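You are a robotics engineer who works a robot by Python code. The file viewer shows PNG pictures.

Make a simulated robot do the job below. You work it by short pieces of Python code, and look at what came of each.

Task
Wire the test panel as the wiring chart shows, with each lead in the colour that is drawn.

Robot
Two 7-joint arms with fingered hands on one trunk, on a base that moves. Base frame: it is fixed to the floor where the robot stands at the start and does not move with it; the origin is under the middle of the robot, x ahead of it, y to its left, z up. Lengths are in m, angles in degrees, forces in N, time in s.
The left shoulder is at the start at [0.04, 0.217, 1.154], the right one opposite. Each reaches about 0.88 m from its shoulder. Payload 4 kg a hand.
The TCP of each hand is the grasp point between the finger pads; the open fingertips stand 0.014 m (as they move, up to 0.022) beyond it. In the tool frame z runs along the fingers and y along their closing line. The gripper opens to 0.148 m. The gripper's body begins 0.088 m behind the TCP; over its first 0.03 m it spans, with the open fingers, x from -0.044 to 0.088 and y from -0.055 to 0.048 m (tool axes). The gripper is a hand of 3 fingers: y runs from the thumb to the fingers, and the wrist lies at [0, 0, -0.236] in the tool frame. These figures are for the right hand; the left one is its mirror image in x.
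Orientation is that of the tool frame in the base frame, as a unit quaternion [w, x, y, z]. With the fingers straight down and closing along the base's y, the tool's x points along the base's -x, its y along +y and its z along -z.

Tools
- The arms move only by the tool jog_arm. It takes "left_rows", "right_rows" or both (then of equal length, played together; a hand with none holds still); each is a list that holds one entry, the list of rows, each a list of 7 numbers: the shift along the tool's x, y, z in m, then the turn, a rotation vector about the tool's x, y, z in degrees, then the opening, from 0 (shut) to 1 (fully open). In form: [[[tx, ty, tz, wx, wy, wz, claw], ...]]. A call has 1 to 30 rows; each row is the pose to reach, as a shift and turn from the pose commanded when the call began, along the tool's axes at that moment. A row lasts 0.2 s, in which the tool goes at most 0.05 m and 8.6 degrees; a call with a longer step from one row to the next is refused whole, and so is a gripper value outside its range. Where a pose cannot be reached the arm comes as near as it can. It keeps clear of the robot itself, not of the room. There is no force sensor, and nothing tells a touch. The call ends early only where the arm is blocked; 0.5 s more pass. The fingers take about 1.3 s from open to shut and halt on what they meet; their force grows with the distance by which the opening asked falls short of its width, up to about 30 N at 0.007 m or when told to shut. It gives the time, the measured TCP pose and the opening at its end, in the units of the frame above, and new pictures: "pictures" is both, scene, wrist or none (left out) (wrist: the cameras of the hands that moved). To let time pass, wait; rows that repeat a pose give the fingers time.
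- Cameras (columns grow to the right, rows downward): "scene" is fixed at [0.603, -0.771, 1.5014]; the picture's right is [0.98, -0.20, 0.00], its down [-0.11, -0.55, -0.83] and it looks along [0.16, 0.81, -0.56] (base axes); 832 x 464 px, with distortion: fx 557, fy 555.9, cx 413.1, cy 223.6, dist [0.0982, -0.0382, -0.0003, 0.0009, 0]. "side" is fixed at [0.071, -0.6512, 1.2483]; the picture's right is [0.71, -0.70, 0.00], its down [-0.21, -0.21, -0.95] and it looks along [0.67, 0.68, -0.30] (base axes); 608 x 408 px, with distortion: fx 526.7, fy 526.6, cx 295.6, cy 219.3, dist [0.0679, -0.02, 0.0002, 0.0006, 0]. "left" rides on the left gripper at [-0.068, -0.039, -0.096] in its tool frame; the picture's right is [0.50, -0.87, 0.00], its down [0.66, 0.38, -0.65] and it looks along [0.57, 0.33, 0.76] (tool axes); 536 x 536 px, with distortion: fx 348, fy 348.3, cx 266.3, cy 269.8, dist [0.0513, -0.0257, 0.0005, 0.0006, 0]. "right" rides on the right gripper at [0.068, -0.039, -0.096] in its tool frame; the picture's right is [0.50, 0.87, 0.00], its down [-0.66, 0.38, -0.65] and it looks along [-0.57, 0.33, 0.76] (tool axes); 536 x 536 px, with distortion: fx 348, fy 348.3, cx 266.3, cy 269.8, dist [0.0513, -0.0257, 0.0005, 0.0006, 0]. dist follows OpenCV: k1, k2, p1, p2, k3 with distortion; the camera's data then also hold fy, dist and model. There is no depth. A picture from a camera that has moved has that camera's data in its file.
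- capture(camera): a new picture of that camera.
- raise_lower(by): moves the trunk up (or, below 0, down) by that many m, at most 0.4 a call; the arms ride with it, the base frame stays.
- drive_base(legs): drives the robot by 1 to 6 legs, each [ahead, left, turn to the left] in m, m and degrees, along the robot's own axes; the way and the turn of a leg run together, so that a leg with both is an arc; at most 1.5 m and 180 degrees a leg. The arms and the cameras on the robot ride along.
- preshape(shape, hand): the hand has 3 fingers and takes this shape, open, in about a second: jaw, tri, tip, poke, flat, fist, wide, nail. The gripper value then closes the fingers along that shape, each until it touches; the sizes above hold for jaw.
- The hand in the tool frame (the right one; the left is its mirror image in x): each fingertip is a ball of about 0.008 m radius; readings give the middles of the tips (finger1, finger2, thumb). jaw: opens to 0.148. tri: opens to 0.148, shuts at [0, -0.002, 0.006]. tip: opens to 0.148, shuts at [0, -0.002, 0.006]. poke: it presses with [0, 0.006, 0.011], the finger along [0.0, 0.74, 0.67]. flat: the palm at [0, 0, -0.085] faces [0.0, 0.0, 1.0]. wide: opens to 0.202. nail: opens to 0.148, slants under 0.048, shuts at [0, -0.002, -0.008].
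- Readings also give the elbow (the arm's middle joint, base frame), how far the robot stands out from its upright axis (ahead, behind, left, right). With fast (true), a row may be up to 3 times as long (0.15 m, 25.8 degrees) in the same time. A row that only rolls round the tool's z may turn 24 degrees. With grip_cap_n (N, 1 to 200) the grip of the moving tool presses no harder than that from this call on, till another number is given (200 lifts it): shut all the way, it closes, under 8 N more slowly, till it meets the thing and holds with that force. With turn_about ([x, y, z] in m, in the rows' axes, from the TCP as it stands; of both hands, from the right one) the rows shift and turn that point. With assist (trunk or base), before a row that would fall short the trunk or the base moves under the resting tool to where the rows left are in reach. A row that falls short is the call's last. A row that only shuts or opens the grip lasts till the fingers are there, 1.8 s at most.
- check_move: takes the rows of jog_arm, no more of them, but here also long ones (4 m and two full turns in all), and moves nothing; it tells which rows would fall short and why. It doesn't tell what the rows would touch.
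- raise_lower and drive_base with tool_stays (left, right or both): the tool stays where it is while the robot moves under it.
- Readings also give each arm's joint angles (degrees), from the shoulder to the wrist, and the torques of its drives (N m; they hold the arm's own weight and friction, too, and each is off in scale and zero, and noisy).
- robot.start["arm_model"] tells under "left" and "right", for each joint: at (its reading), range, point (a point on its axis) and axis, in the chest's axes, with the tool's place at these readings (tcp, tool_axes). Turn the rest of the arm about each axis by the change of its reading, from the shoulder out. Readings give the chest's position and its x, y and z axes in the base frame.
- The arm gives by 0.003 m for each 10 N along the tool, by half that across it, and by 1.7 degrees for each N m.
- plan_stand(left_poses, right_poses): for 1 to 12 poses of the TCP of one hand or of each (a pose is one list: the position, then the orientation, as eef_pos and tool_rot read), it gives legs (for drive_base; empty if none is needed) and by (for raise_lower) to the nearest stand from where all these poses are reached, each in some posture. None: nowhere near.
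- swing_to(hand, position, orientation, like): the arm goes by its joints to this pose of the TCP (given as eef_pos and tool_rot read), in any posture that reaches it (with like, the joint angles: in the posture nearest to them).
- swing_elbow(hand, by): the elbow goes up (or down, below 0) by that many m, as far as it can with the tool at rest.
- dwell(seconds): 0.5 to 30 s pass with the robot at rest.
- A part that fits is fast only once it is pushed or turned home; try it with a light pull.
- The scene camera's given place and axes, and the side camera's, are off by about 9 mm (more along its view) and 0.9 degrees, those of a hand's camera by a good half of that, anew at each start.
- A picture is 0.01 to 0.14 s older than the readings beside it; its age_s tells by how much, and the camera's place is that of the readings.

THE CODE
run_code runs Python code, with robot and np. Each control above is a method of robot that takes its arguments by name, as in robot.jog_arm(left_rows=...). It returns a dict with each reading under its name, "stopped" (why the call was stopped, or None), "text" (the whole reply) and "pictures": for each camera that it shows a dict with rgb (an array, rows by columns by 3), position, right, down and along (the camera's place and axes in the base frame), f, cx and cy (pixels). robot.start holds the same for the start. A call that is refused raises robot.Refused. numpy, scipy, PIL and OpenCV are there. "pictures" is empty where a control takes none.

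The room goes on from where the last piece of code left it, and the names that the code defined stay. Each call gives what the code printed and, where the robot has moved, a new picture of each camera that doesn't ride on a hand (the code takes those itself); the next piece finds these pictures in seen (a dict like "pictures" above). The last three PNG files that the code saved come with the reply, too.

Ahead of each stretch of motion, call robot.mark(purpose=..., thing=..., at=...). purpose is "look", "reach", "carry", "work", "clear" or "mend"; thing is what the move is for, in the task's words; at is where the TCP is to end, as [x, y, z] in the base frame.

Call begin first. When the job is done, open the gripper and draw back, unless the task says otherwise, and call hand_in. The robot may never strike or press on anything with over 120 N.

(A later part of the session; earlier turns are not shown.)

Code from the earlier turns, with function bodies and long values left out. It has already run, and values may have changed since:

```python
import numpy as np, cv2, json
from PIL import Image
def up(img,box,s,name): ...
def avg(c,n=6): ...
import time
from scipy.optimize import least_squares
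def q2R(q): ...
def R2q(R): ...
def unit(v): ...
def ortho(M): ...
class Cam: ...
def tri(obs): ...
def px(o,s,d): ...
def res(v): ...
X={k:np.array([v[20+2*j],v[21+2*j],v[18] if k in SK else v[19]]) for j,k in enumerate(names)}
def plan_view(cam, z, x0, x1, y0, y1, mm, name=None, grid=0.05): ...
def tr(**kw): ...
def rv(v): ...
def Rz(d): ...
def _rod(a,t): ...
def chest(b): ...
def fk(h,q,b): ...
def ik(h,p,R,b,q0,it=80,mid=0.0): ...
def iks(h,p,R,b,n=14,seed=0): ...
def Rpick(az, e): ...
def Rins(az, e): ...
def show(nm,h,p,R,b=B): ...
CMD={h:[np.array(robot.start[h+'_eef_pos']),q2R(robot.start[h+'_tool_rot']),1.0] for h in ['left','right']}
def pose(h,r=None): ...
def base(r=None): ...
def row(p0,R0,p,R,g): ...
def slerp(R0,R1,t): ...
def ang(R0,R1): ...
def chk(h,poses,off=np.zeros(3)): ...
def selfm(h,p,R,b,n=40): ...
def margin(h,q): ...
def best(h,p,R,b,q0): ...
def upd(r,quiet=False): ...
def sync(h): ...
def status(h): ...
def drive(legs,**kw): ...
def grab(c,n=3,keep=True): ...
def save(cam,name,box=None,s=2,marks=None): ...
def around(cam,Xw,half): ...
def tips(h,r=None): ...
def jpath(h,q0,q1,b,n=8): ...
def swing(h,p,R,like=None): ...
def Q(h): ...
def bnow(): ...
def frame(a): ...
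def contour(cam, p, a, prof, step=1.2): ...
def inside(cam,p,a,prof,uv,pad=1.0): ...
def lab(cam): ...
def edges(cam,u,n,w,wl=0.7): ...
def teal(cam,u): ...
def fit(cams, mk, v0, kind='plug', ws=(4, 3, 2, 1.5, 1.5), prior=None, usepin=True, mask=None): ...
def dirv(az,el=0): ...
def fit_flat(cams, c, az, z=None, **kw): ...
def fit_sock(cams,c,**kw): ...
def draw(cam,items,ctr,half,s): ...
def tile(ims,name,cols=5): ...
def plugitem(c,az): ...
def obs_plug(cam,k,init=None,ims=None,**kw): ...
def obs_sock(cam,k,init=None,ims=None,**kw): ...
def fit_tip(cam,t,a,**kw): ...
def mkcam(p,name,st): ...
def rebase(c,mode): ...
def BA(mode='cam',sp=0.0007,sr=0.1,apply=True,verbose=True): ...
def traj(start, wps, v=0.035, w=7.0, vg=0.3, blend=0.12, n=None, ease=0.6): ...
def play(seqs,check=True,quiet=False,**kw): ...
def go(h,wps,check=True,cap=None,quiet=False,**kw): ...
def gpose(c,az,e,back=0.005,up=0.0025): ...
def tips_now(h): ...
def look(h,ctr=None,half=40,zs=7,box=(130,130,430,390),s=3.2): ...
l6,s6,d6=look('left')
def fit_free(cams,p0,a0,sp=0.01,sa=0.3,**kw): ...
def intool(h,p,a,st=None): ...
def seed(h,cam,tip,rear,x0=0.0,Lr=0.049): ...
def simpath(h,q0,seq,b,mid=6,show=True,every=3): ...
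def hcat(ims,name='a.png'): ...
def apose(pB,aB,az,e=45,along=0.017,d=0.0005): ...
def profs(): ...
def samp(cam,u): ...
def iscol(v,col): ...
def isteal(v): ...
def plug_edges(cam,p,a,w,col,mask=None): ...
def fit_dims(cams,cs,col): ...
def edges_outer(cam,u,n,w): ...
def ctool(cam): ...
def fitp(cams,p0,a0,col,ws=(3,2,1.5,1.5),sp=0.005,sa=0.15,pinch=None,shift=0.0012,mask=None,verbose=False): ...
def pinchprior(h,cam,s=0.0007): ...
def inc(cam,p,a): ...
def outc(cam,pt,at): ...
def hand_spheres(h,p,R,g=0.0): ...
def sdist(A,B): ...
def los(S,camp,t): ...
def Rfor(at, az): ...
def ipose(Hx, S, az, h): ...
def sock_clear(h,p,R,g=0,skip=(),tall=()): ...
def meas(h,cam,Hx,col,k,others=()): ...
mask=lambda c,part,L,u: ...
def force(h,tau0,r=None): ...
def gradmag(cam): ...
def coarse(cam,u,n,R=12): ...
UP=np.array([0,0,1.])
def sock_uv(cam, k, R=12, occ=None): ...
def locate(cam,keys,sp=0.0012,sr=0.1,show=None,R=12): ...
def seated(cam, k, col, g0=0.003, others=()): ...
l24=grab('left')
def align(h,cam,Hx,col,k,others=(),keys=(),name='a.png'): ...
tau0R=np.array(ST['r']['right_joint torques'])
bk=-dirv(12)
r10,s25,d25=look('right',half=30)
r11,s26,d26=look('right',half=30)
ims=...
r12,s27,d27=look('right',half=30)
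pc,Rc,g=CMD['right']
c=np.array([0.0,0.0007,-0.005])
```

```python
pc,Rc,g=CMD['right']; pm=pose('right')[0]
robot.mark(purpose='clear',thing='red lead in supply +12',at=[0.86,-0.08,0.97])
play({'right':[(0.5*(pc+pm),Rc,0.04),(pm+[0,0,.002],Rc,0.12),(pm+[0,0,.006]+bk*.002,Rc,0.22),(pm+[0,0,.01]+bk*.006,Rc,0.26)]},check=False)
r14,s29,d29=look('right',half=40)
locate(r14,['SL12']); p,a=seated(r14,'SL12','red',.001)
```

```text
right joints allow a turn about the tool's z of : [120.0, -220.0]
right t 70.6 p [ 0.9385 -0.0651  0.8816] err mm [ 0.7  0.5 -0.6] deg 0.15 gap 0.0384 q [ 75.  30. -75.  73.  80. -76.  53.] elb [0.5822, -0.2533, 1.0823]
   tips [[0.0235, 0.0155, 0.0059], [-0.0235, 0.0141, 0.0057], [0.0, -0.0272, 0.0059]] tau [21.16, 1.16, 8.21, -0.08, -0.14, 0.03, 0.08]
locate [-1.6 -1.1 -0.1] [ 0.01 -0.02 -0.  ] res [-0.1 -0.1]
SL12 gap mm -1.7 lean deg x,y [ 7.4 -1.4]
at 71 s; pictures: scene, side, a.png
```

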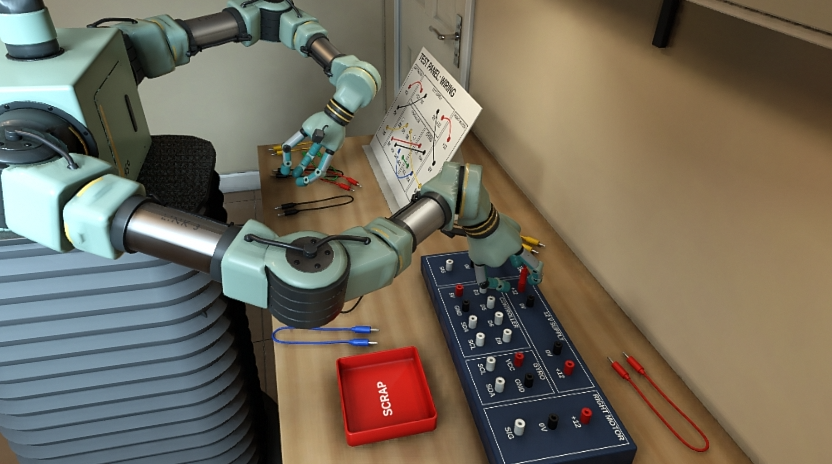

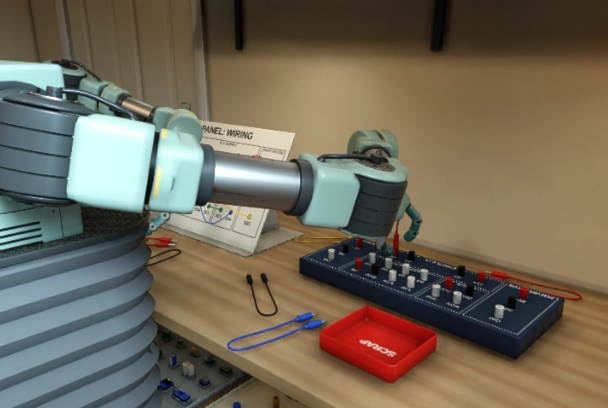

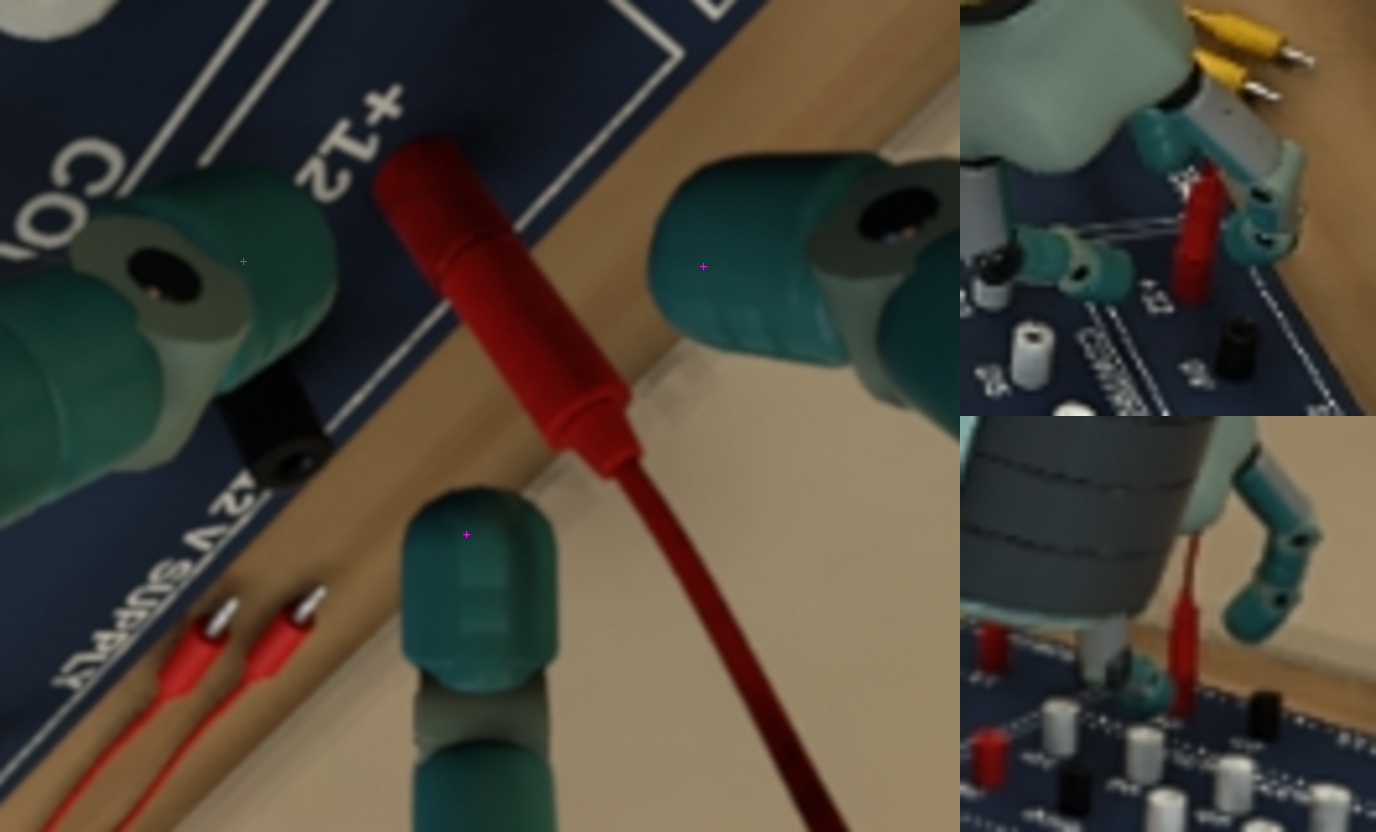

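```python
pc,Rc,g=CMD['right']
sr=traj(tuple(CMD['right']),[(pc+bk*0.035+[0,0,.025],Rc,0.26),(np.array([0.82,-0.08,0.98]),Rins(40,47),0.26)],v=0.03)
c,az,e=fit_flat([l24,s29],X['K2b'],191); print(c,az,e,X['K2b'])
lib=r'''
def gpose2(c,az,e,side,off=0.005,back=0.006,zt=0.8096):
    # side: +1 if the neighbour lies on the tool's +x; zt: height of the tip centres (open to 0.16)
    R=Rpick(az,e); q=np.r_[c[:2],0]-back*dirv(az)-side*off*R[:,0]-R@np.array([0,0.005,0.0055]); q[2]=zt-(R@np.array([0,0.0102,0.006]))[2]; return q,R
'''
exec(lib); open('lib19.py','w').write(lib)
pg,Rg=gpose2(c,az,47,+1)
sl=traj(tuple(CMD['left']),[(pg+[0,0,0.013],Rg,0.16)],v=0.02,ease=0.8)
robot.mark(purpose='reach',thing='black lead',at=[float(v) for v in pg])
play({'left':sl,'right':sr})
l25,s30,d30=look('left',half=40); r15=grab('right'); save(r15,'b.png',s=1.5)
```

```text
[0.5487 0.324  0.8062] 191.70293158922752 0.1207456994652459 [0.5475 0.3246 0.8062]
left joints allow a turn about the tool's z of : [10.0, -330.0]
right joints allow a turn about the tool's z of : [140.0, -200.0]
left t 72.4 p [0.5557 0.3201 0.8337] err mm [-0.  -0.3 -0.2] deg 0.18 gap 0.0236 q [  87.   40. -114.   97.  -88.  102. -152.] elb [0.5539, 0.5519, 1.1288]
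   tips [[-0.0167, 0.0093, 0.0059], [0.017, 0.0099, 0.0064], [0.0003, -0.0199, 0.006]] tau [10.97, -0.23, 7.19, 0.27, 0.75, 0.29, 0.09]
right t 72.4 p [ 0.8202 -0.0821  0.9806] err mm [ 0.2 -2.1  0.6] deg 0.25 gap 0.0386 q [ 74.  53. -67. 106.  94. -70.  31.] elb [0.4924, -0.3728, 1.1015]
   tips [[0.0235, 0.0137, 0.0057], [-0.0235, 0.0141, 0.0057], [0.0, -0.0272, 0.0059]] tau [15.43, 2.34, 9.05, -0.26, -0.02, 0.42, 0.08]
at 72 s; pictures: scene, side, a.png, b.png
```

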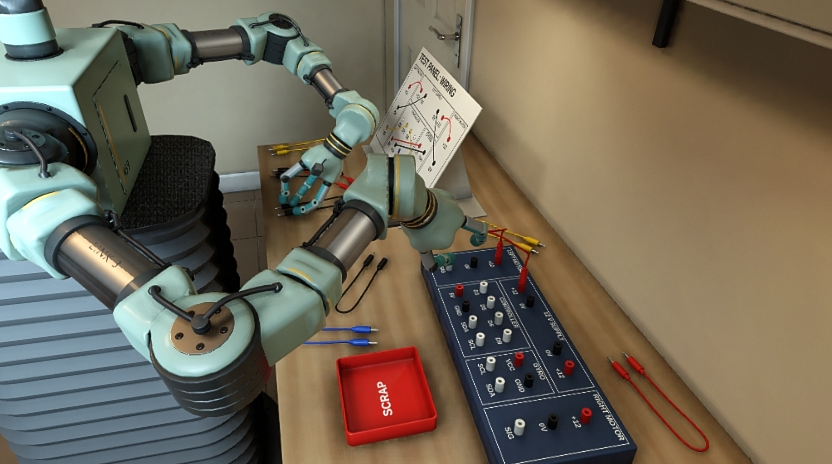

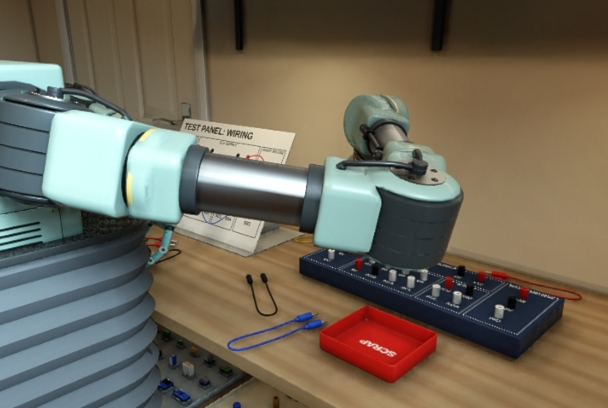

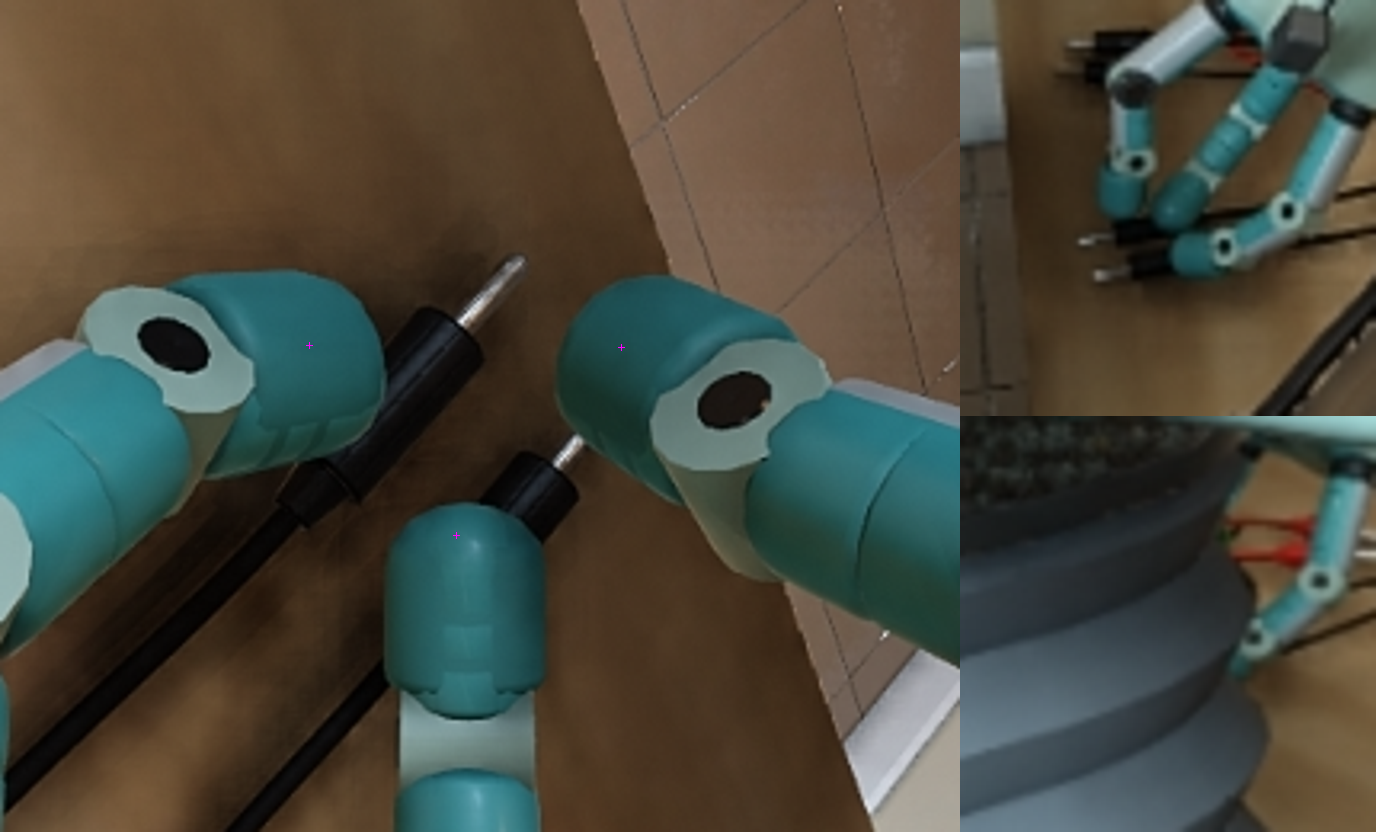

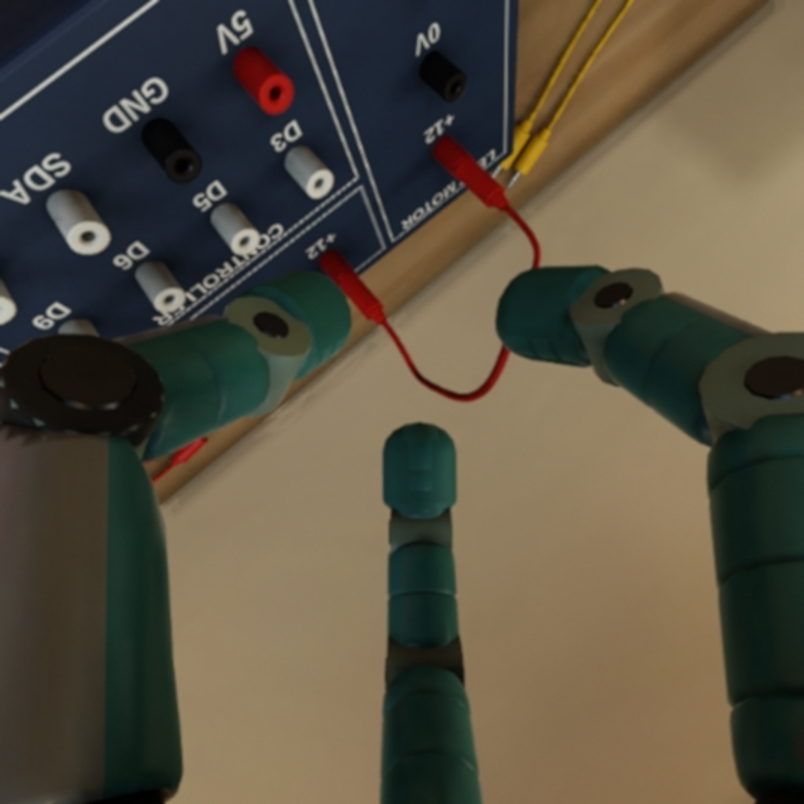

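```python
lib=r'''
def flat_fit(cam,c,az,col,ws=(8,6,4,3,2,1.5)):
    z=0.806; mk=lambda v:(np.array([v[0],v[1],z])+dirv(v[2]*1e3)*.013,dirv(v[2]*1e3)); v=np.array([c[0],c[1],az/1e3])
    for w in ws:
        p,a1=mk(v); F1=frame(a1); E=plug_edges(cam,p,a1,w,col)
        def rs(v):
            p,a=mk(v); M=rv(np.cross(a1,a))@F1; r=[[(v[0]-c[0])/.01,(v[1]-c[1])/.01,(v[2]*1e3-az)/10]]
            for part,L,e,n,wt in E:
                x=(np.sum((cam.proj(p+L@M.T)-e)*n,1)-0.2)*wt/max(0.5,w/3); r.append(np.sign(x)*np.sqrt(np.log1p(x*x)))
            return np.concatenate(r)
        v=least_squares(rs,v,x_scale=1e-3).x
    return np.array([v[0],v[1],z]),v[2]*1e3
'''
exec(lib); open('lib20.py','w').write(lib)
c2,az2=flat_fit(l25,c,az,'black'); offc=ctool(l25)[0]-CMD['left'][0]; print(c2,az2,offc)
Image.fromarray(draw(l25,[plugitem(c2,az2)],c2,70,4)).save('b.png')
pg,Rg=gpose2(c2-offc*[1,1,0],az2,47,+1); print(pg-CMD['left'][0])
xo=Rg[:,0]
play({'left':[(pg+[0,0,.008],Rg,.16),(pg+[0,0,.004]-xo*.0005,Rg,.16),(pg+[0,0,.001]-xo*.002,Rg,.16),(pg+[0,0,-.001]-xo*.003,Rg,.16)]},check=False)
l26,s31,d31=look('left',half=30); print(tips('left'))
```

```text
[0.5479 0.3257 0.806 ] 191.90124949824158 [ 0.0006  0.0027 -0.0001]
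[-0.0014 -0.001  -0.013 ]
left joints allow a turn about the tool's z of : [20.0, -320.0]
left t 73.9 p [0.5552 0.3148 0.8199] err mm [ 0.3 -1.7 -0. ] deg 0.2 gap 0.024 q [  85.   40. -113.   96.  -88.  100. -152.] elb [0.5548, 0.5486, 1.1156]
   tips [[-0.0167, 0.0093, 0.0059], [0.017, 0.0099, 0.0064], [0.0003, -0.0199, 0.006]] tau [10.54, 0.0, 7.13, 0.34, 0.65, 0.06, 0.13]
[[0.5614 0.299  0.8093]
 [0.5545 0.332  0.8084]
 [0.5369 0.3113 0.8291]]
at 75 s; pictures: scene, side, b.png, a.png
```

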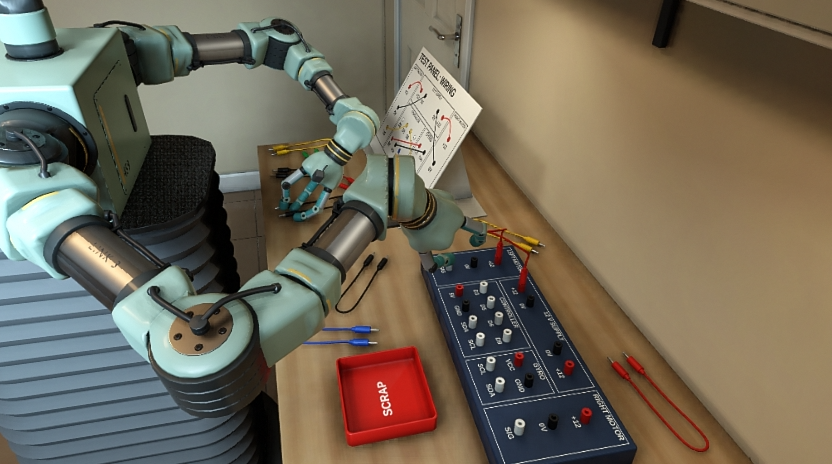

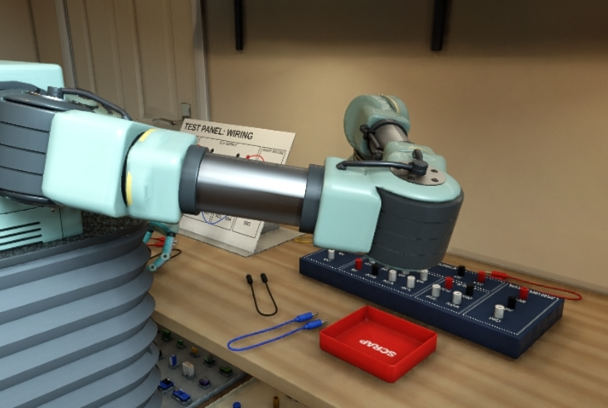

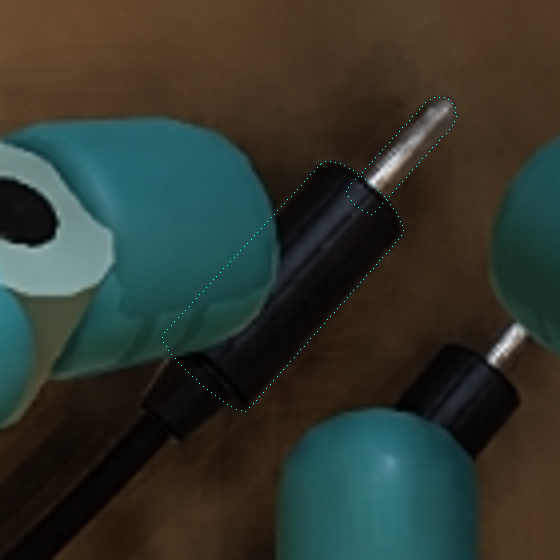

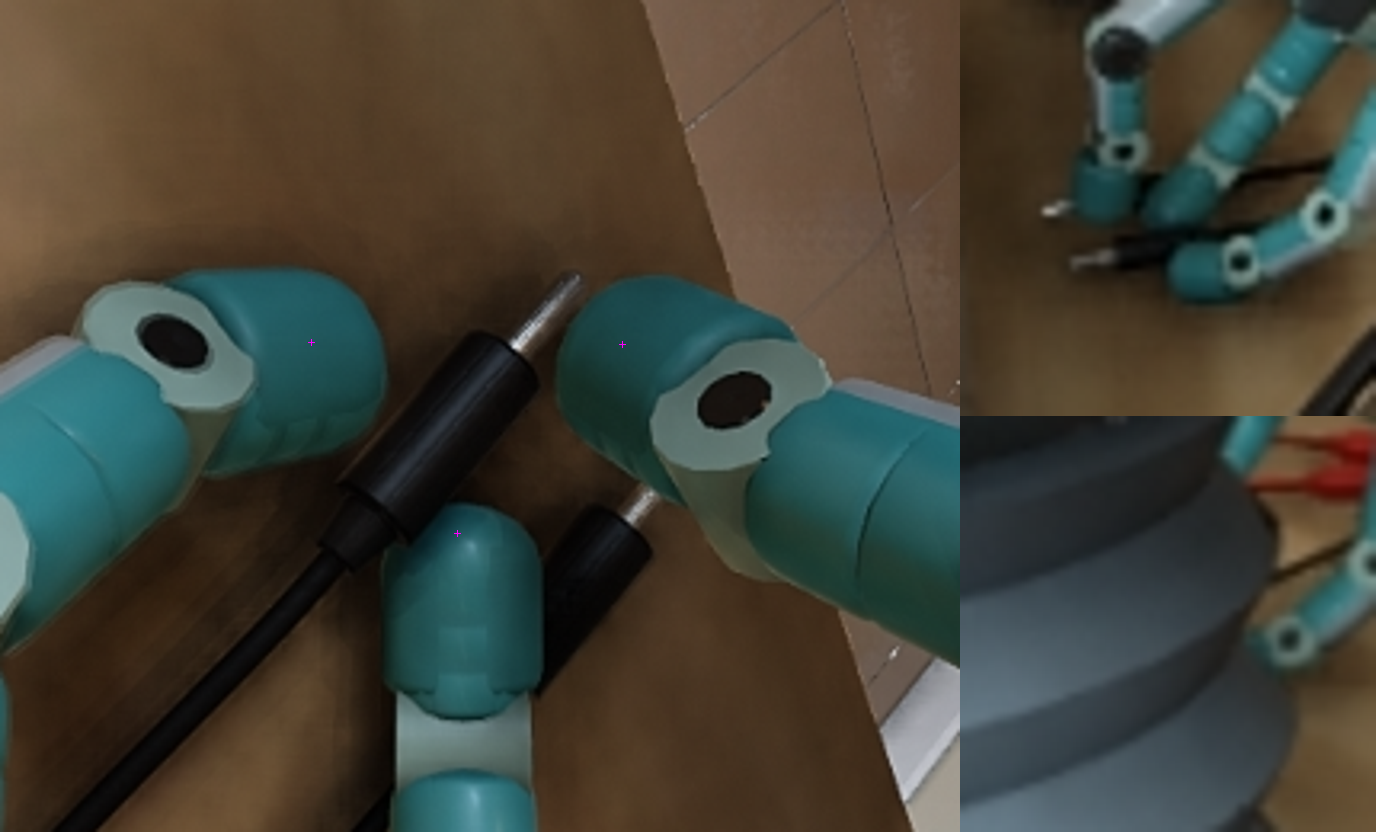

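```python
pc,Rc,g=CMD['left']; xo=Rc[:,0]
play({'left':[(pc+xo*x+[0,0,-z],Rc,g) for x,z,g in ((.0015,.0015,.12),(.003,.003,.08),(.0045,.0045,.04),(.005,.0058,.0),(.005,.0058,.0))]},check=False,grip_cap_n=16)
l27,s31,d31=look('left',half=30); print(tips('left'),force('left',np.array(l26.st['left_joint torques'])))
```

```text
left joints allow a turn about the tool's z of : [10.0, -330.0]
left t 75.7 p [0.5538 0.3199 0.8151] err mm [-0.1 -1.5  1. ] deg 0.3 gap 0.0196 q [  84.   40. -114.   96.  -88.  100. -152.] elb [0.5524, 0.5494, 1.1155]
   tips [[-0.0091, 0.0019, 0.0024], [0.0094, 0.0018, 0.0016], [0.0004, -0.0062, 0.0003]] tau [10.22, 0.01, 6.52, -0.01, 0.44, 0.03, 0.11]
[[0.5554 0.3109 0.8121]
 [0.5521 0.3291 0.8127]
 [0.5491 0.3193 0.8191]] [ 0.2083 -0.8063  1.0025]
at 76 s; pictures: scene, side, a.png
```

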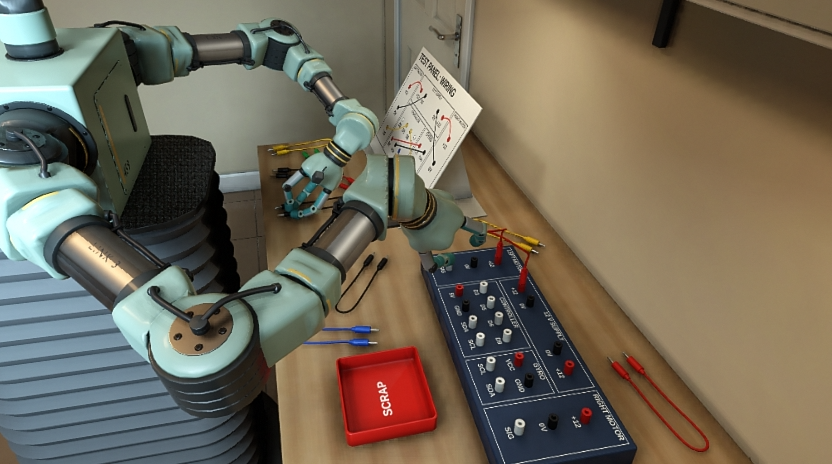

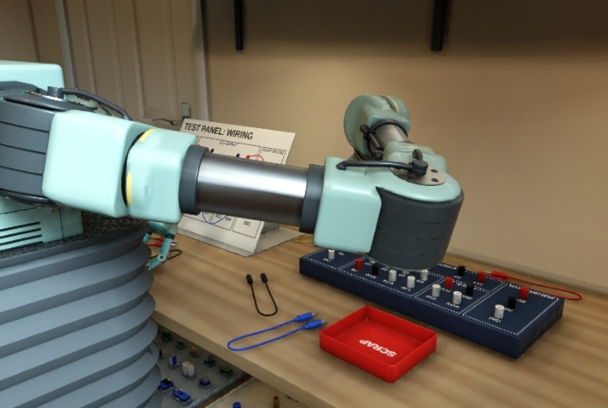

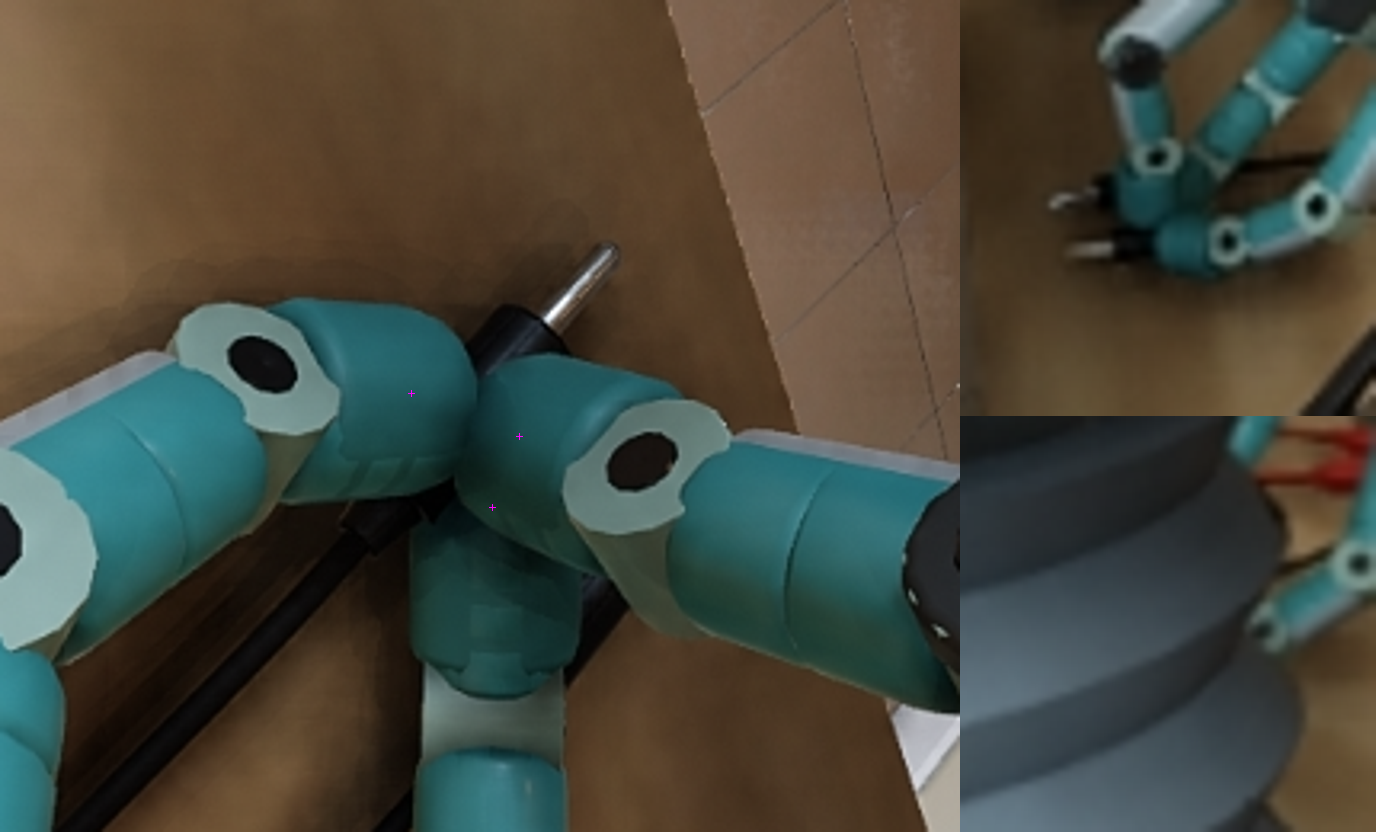

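```python
def held(h,cam,col,tip=None,rear=None,Hx=None,name='b.png',box=130,s=3.2):
    if Hx is None: p0,a0=seed(h,cam,np.array(tip)/s+box-.5,np.array(rear)/s+box-.5)
    else: p0,a0=outc(cam,*Hx)
    p,a,of=fitp([cam],p0,a0,col,pinch=pinchprior(h,cam),ws=(6,4,3,2,1.5,1.5)); Hn=inc(cam,p,a)
    f=np.array(cam.st[h+'_fingertips']); m=(f[0]+f[1])/2-Hn[0]; al=-m@Hn[1]; perp=m+al*Hn[1]; n=unit(np.cross(Hn[1],[1,0,0]))
    print('world',p,a.round(3),'| in hand',(Hn[0]*1e3).round(1),Hn[1].round(3),'theta',round(np.degrees(np.arccos(Hn[1][2]))),'pinch above shoulder',round(al*1e3,1),'axis beyond tips',round(-perp@n*1e3,1))
    if name: Image.fromarray(draw(cam,[('plug',p,a)],p-a*.008,70,3.5)).save(name)
    return Hn
held('left',l6,'red',(570,261),(328,556),name=None)
HA=held('left',l27,'black',(614,246),(358,537))
```

```text
world [0.6284 0.2574 0.8062] [-0.785 -0.619 -0.016] | in hand [ 0.4 -4.3 20.8] [-0.022 -0.719  0.695] theta 46 pinch above shoulder 17.0 axis beyond tips 5.4
world [0.5351 0.3173 0.8081] [-0.971 -0.239  0.025] | in hand [ -0.6 -10.3  18.2] [-0.031 -0.746  0.665] theta 48 pinch above shoulder 19.9 axis beyond tips 4.0
at 76 s; pictures: b.png
```

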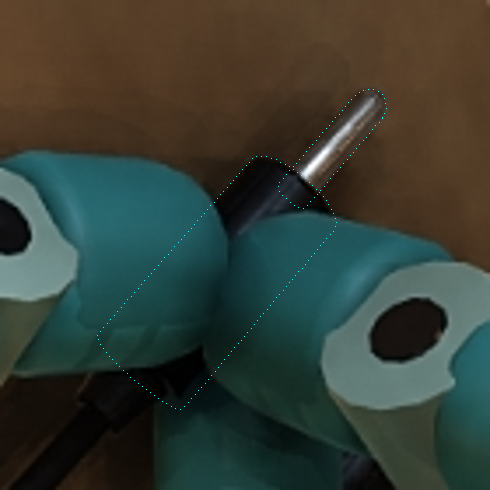

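```python
lib=r'''
def colmask(cam,col,dil=1):
    m=iscol(lab(cam),col).astype(np.uint8)
    return cv2.dilate(m,np.ones((2*dil+1,2*dil+1),np.uint8))>0 if dil else m>0
def carve(cams,col,lo=(0.74,-0.42,0.895),hi=(1.08,0.12,1.06),st=0.003,dil=0):
    G=np.stack(np.meshgrid(*[np.arange(a,b,st) for a,b in zip(lo,hi)],indexing='ij'),-1).reshape(-1,3)
    for c in cams:
        m=colmask(c,col,dil); G=G[(G-c.p)@c.R[:,2]>0.03]; uv=np.round(c.proj(G)).astype(int); H,W=m.shape
        ok=(uv[:,0]>=0)&(uv[:,0]<W)&(uv[:,1]>=0)&(uv[:,1]<H); G,uv=G[ok],uv[ok]; G=G[m[uv[:,1],uv[:,0]]]
    return G
'''
exec(lib); open('lib21.py','w').write(lib)
G=carve([s30,r15],'red')
for z in np.arange(0.90,1.03,0.015):
    g=G[np.abs(G[:,2]-z)<0.004]
    from scipy.cluster.hierarchy import fclusterdata
    if len(g)>1:
        cl_=fclusterdata(g,0.008,criterion='distance'); print(round(z,3),[g[cl_==i].mean(0)[:2].round(3).tolist() for i in set(cl_)])
save(s30,'a.png',box=(440,200,560,320),s=7)
```

```text
0.9 [[0.938, 0.022], [0.952, -0.061]]
0.915 [[0.931, 0.018], [0.898, -0.068], [0.954, -0.064]]
0.93 [[0.919, 0.007], [0.898, -0.069], [0.95, -0.066]]
0.945 [[0.897, -0.072], [0.931, -0.066]]
0.96 [[0.911, -0.037], [0.905, -0.067]]
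0.975 [[0.887, -0.056]]
at 76 s; pictures: a.png
```

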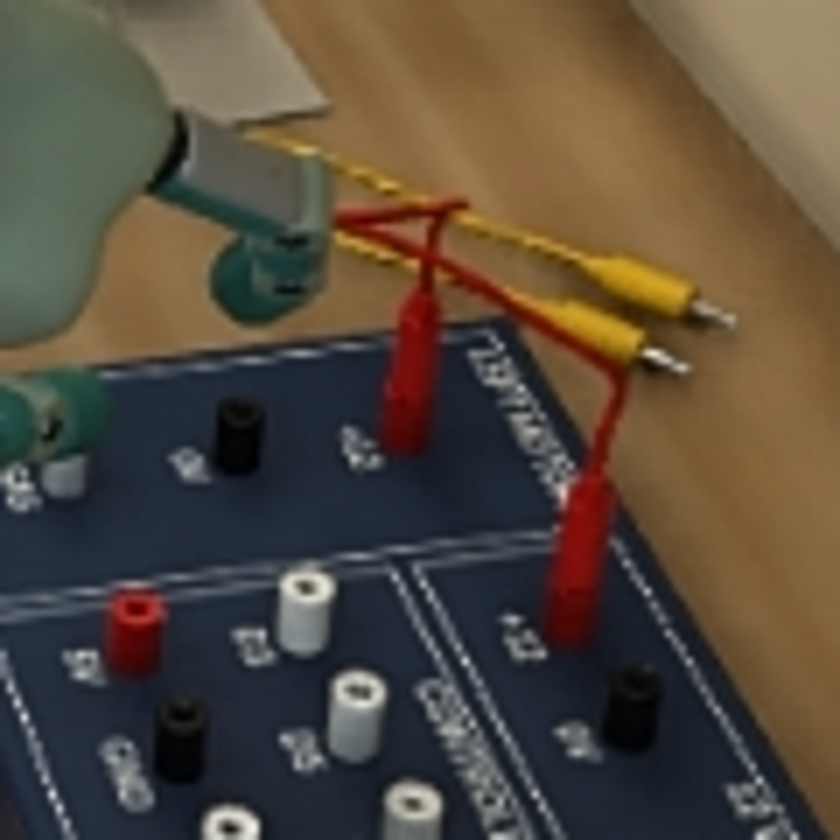

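```python
pc,R0,g=CMD['left']; RA=Rins(-25,48)
seq=[(pc+[0,0,0.006],R0,0),(pc+[0,0,0.016],R0,0)]
seq+=traj(seq[-1],[(pc+[0.03,0,0.14],R0,0),(np.array([0.65,0.24,1.12]),slerp(R0,RA,0.45),0),(np.array([0.75,0.06,1.21]),RA,0)],w=6.5,ease=0.5)
print(len(seq),simpath('left',Q('left'),seq,bnow(),show=False))
robot.mark(purpose='carry',thing='black lead',at=[0.75,0.06,1.21])
play({'left':seq})
l28=grab('left'); s32=grab('scene'); r16=grab('right')
hcat([save(l28,None,s=1.5),save(r16,None,s=1.5)])
```

```text
23 (np.float64(15.733686360068106), array([ 124.4529,   15.2077,  -91.9015,   99.8689, -117.7234,   84.5051, -139.0282]))
left joints allow a turn about the tool's z of : [40.0, -340.0]
left t 81.7 p [0.7503 0.0597 1.2096] err mm [ 0.3 -0.3 -0.4] deg 0.12 gap 0.0196 q [ 125.   15.  -91.  101. -118.   85. -139.] elb [0.5556, 0.403, 1.3615]
   tips [[-0.0091, 0.0019, 0.0024], [0.0094, 0.0018, 0.0016], [0.0004, -0.0062, 0.0003]] tau [10.42, 1.94, 7.17, -2.67, -0.7, -0.41, 0.07]
at 85 s; pictures: scene, side, a.png
```

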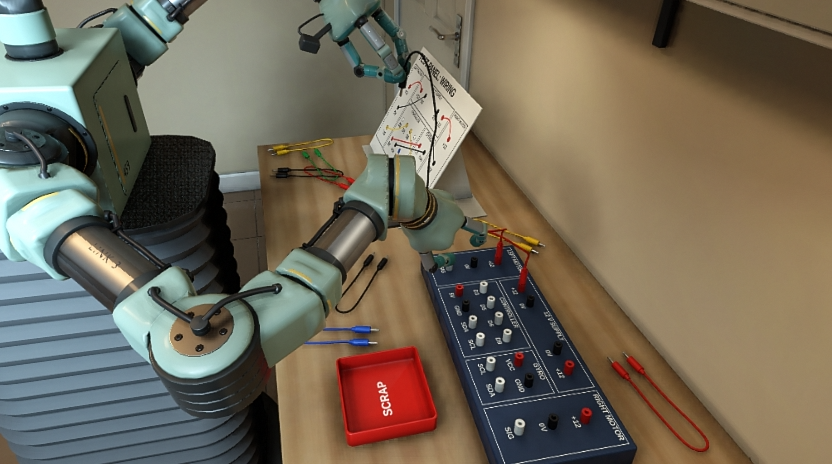

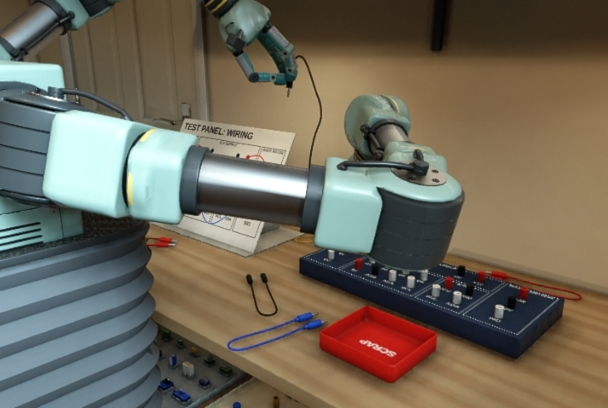

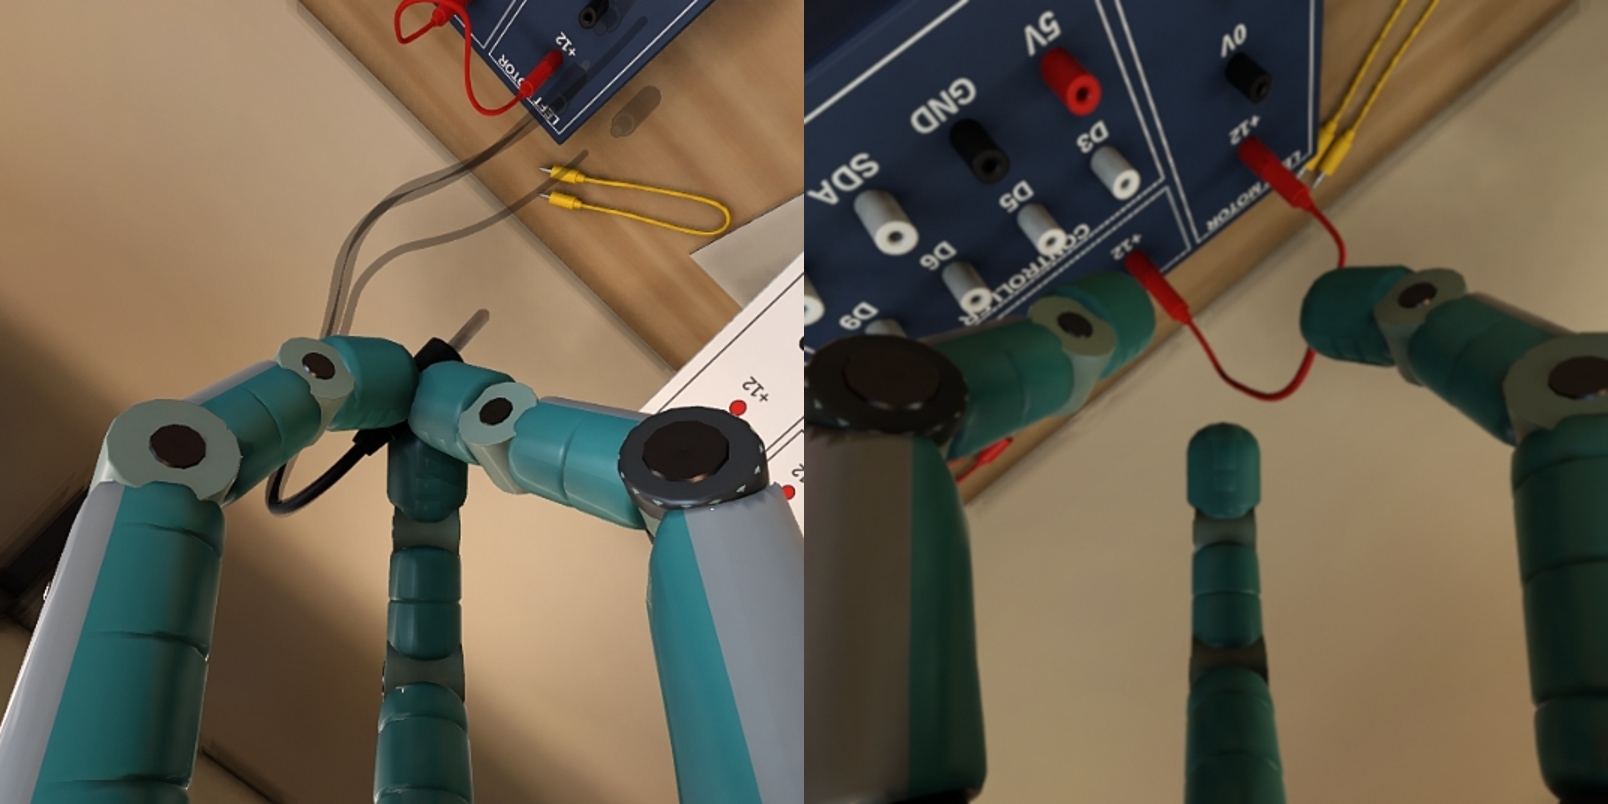

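```python
def still(c,box=None):
    a=grab(c,1,keep=False); time.sleep(0.35); b=grab(c,1,keep=False); d=np.abs(cv2.blur(a.rgb,(3,3)).astype(int)-cv2.blur(b.rgb,(3,3))).max(-1); return int((d>25).sum())
print(still('left'))
l28=grab('left',1); s32=grab('scene',1); d32=grab('side',1)
hcat([save(l28,None,box=(300,0,500,200),s=4),save(s32,None,box=(380,30,480,230),s=4),save(d32,None,box=(260,30,360,230),s=4)])
```

```text
0
at 86 s; pictures: a.png
```

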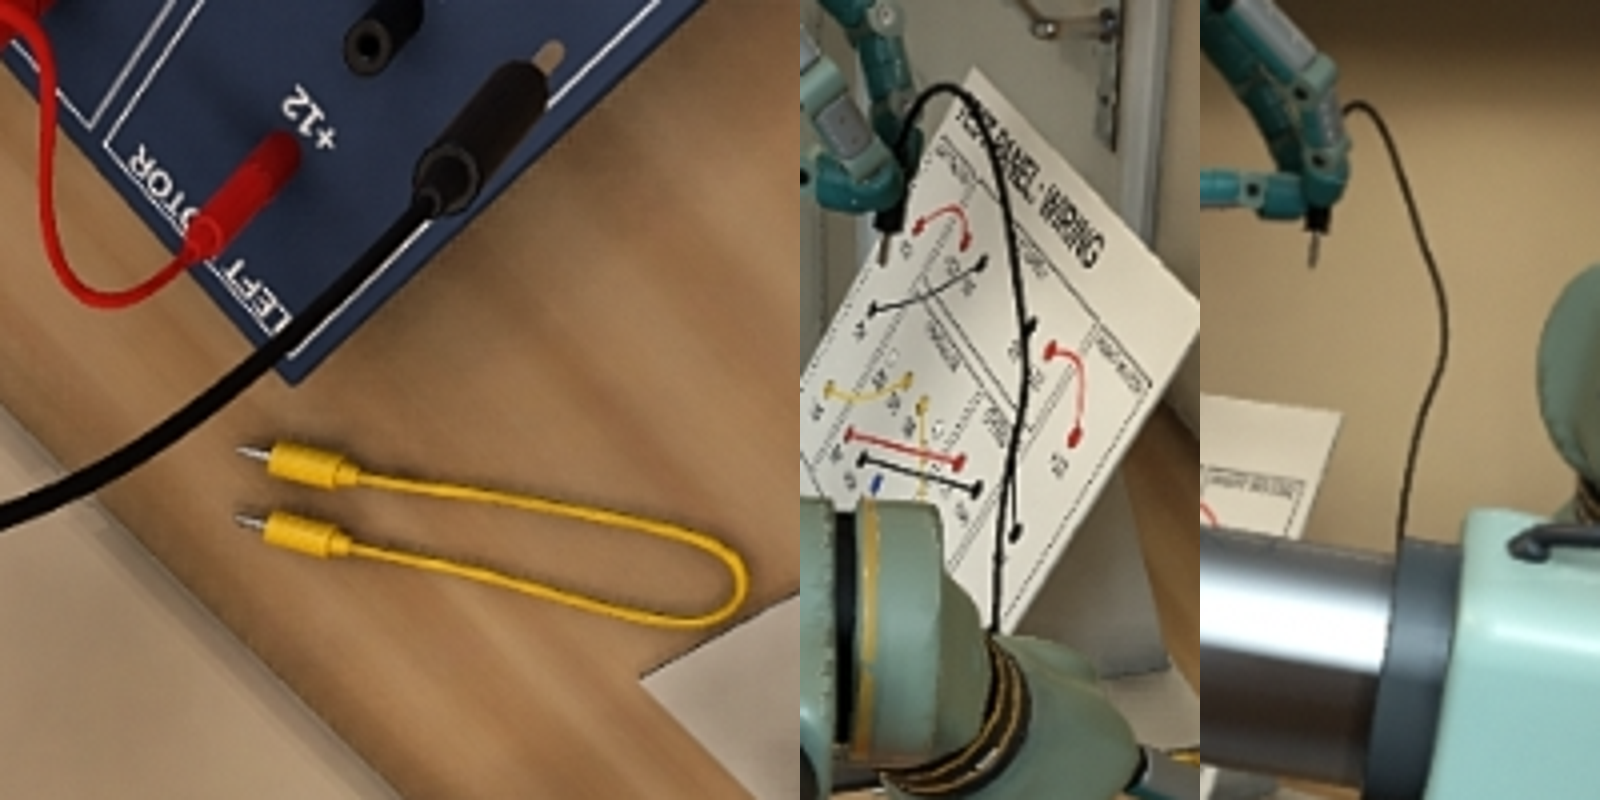

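```python
d=l28.ray(np.array([300+483/4-.5,127/4-.5]))
for t in (0.27,0.28,0.29,0.30,0.31):
    x=l28.p+d*t; print(t,x,s32.proj(x+[0,0,.02]),d32.proj(x+[0,0,.08]))
pB,aB,of=fitp([l28],l28.p+d*0.29-[0,0,.013],-UP,'black',sp=0.02,ws=(4,3,2,1.5,1.5),verbose=True); print(pB,aB)
Image.fromarray(draw(l28,[('plug',pB,aB)],pB,30,8)).save('a.png')
```

```text
0.27 [0.779  0.046  1.0212] [416.7874 171.5189] [302.7113 134.7841]
0.28 [0.7841 0.0465 1.0126] [419.591  175.5394] [304.419  138.9807]
0.29 [0.7893 0.0469 1.0041] [422.3591 179.5079] [306.1048 143.1225]
0.3 [0.7945 0.0474 0.9955] [425.0924 183.4256] [307.7692 147.2105]
0.31 [0.7997 0.0478 0.987 ] [427.7918 187.2938] [309.4125 151.2459]
  n [118] sd mm [3.12 0.29 5.33] deg [1.  0.3] nuis [ 0.   -0.   -0.21]
[0.8046 0.0491 0.9671] [-0.0638 -0.0165 -0.9978]
at 86 s; pictures: a.png
```

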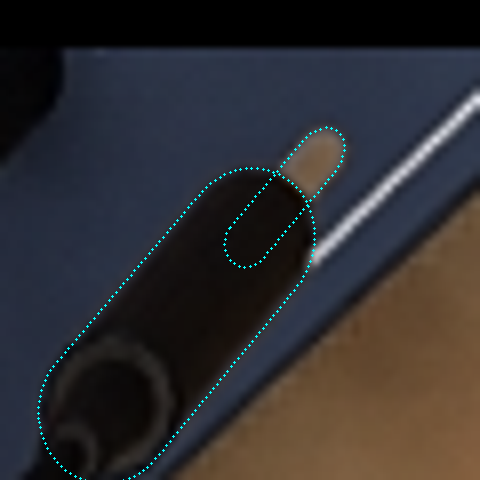

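```python
pB=np.array([0.801,0.048,0.971]); aB=unit([-0.05,-0.015,-1])
pg,Rg=apose(pB,aB,45,along=0.019)
seq=traj(tuple(CMD['right']),[(pg-0.045*dirv(45)+[0.005,-0.005,0],Rg,0.28),(pg-0.012*dirv(45),Rg,0.28)],v=0.022)
robot.mark(purpose='reach',thing='second plug of the black lead',at=[float(v) for v in pg])
play({'right':seq})
r17,s33,d33=look('right',half=40)
```

```text
right joints allow a turn about the tool's z of : [120.0, -220.0]
right t 88.8 p [0.7854 0.0326 0.9897] err mm [-1.3 -0.4  0.3] deg 0.29 gap 0.0403 q [ 76.  43. -70. 115.  86. -74.  47.] elb [0.5404, -0.3271, 1.098]
   tips [[0.0254, 0.0137, 0.0061], [-0.0248, 0.0142, 0.0058], [0.0007, -0.029, 0.0052]] tau [16.69, 0.89, 8.27, -0.97, -0.38, 0.32, 0.2]
at 89 s; pictures: scene, side, a.png
```

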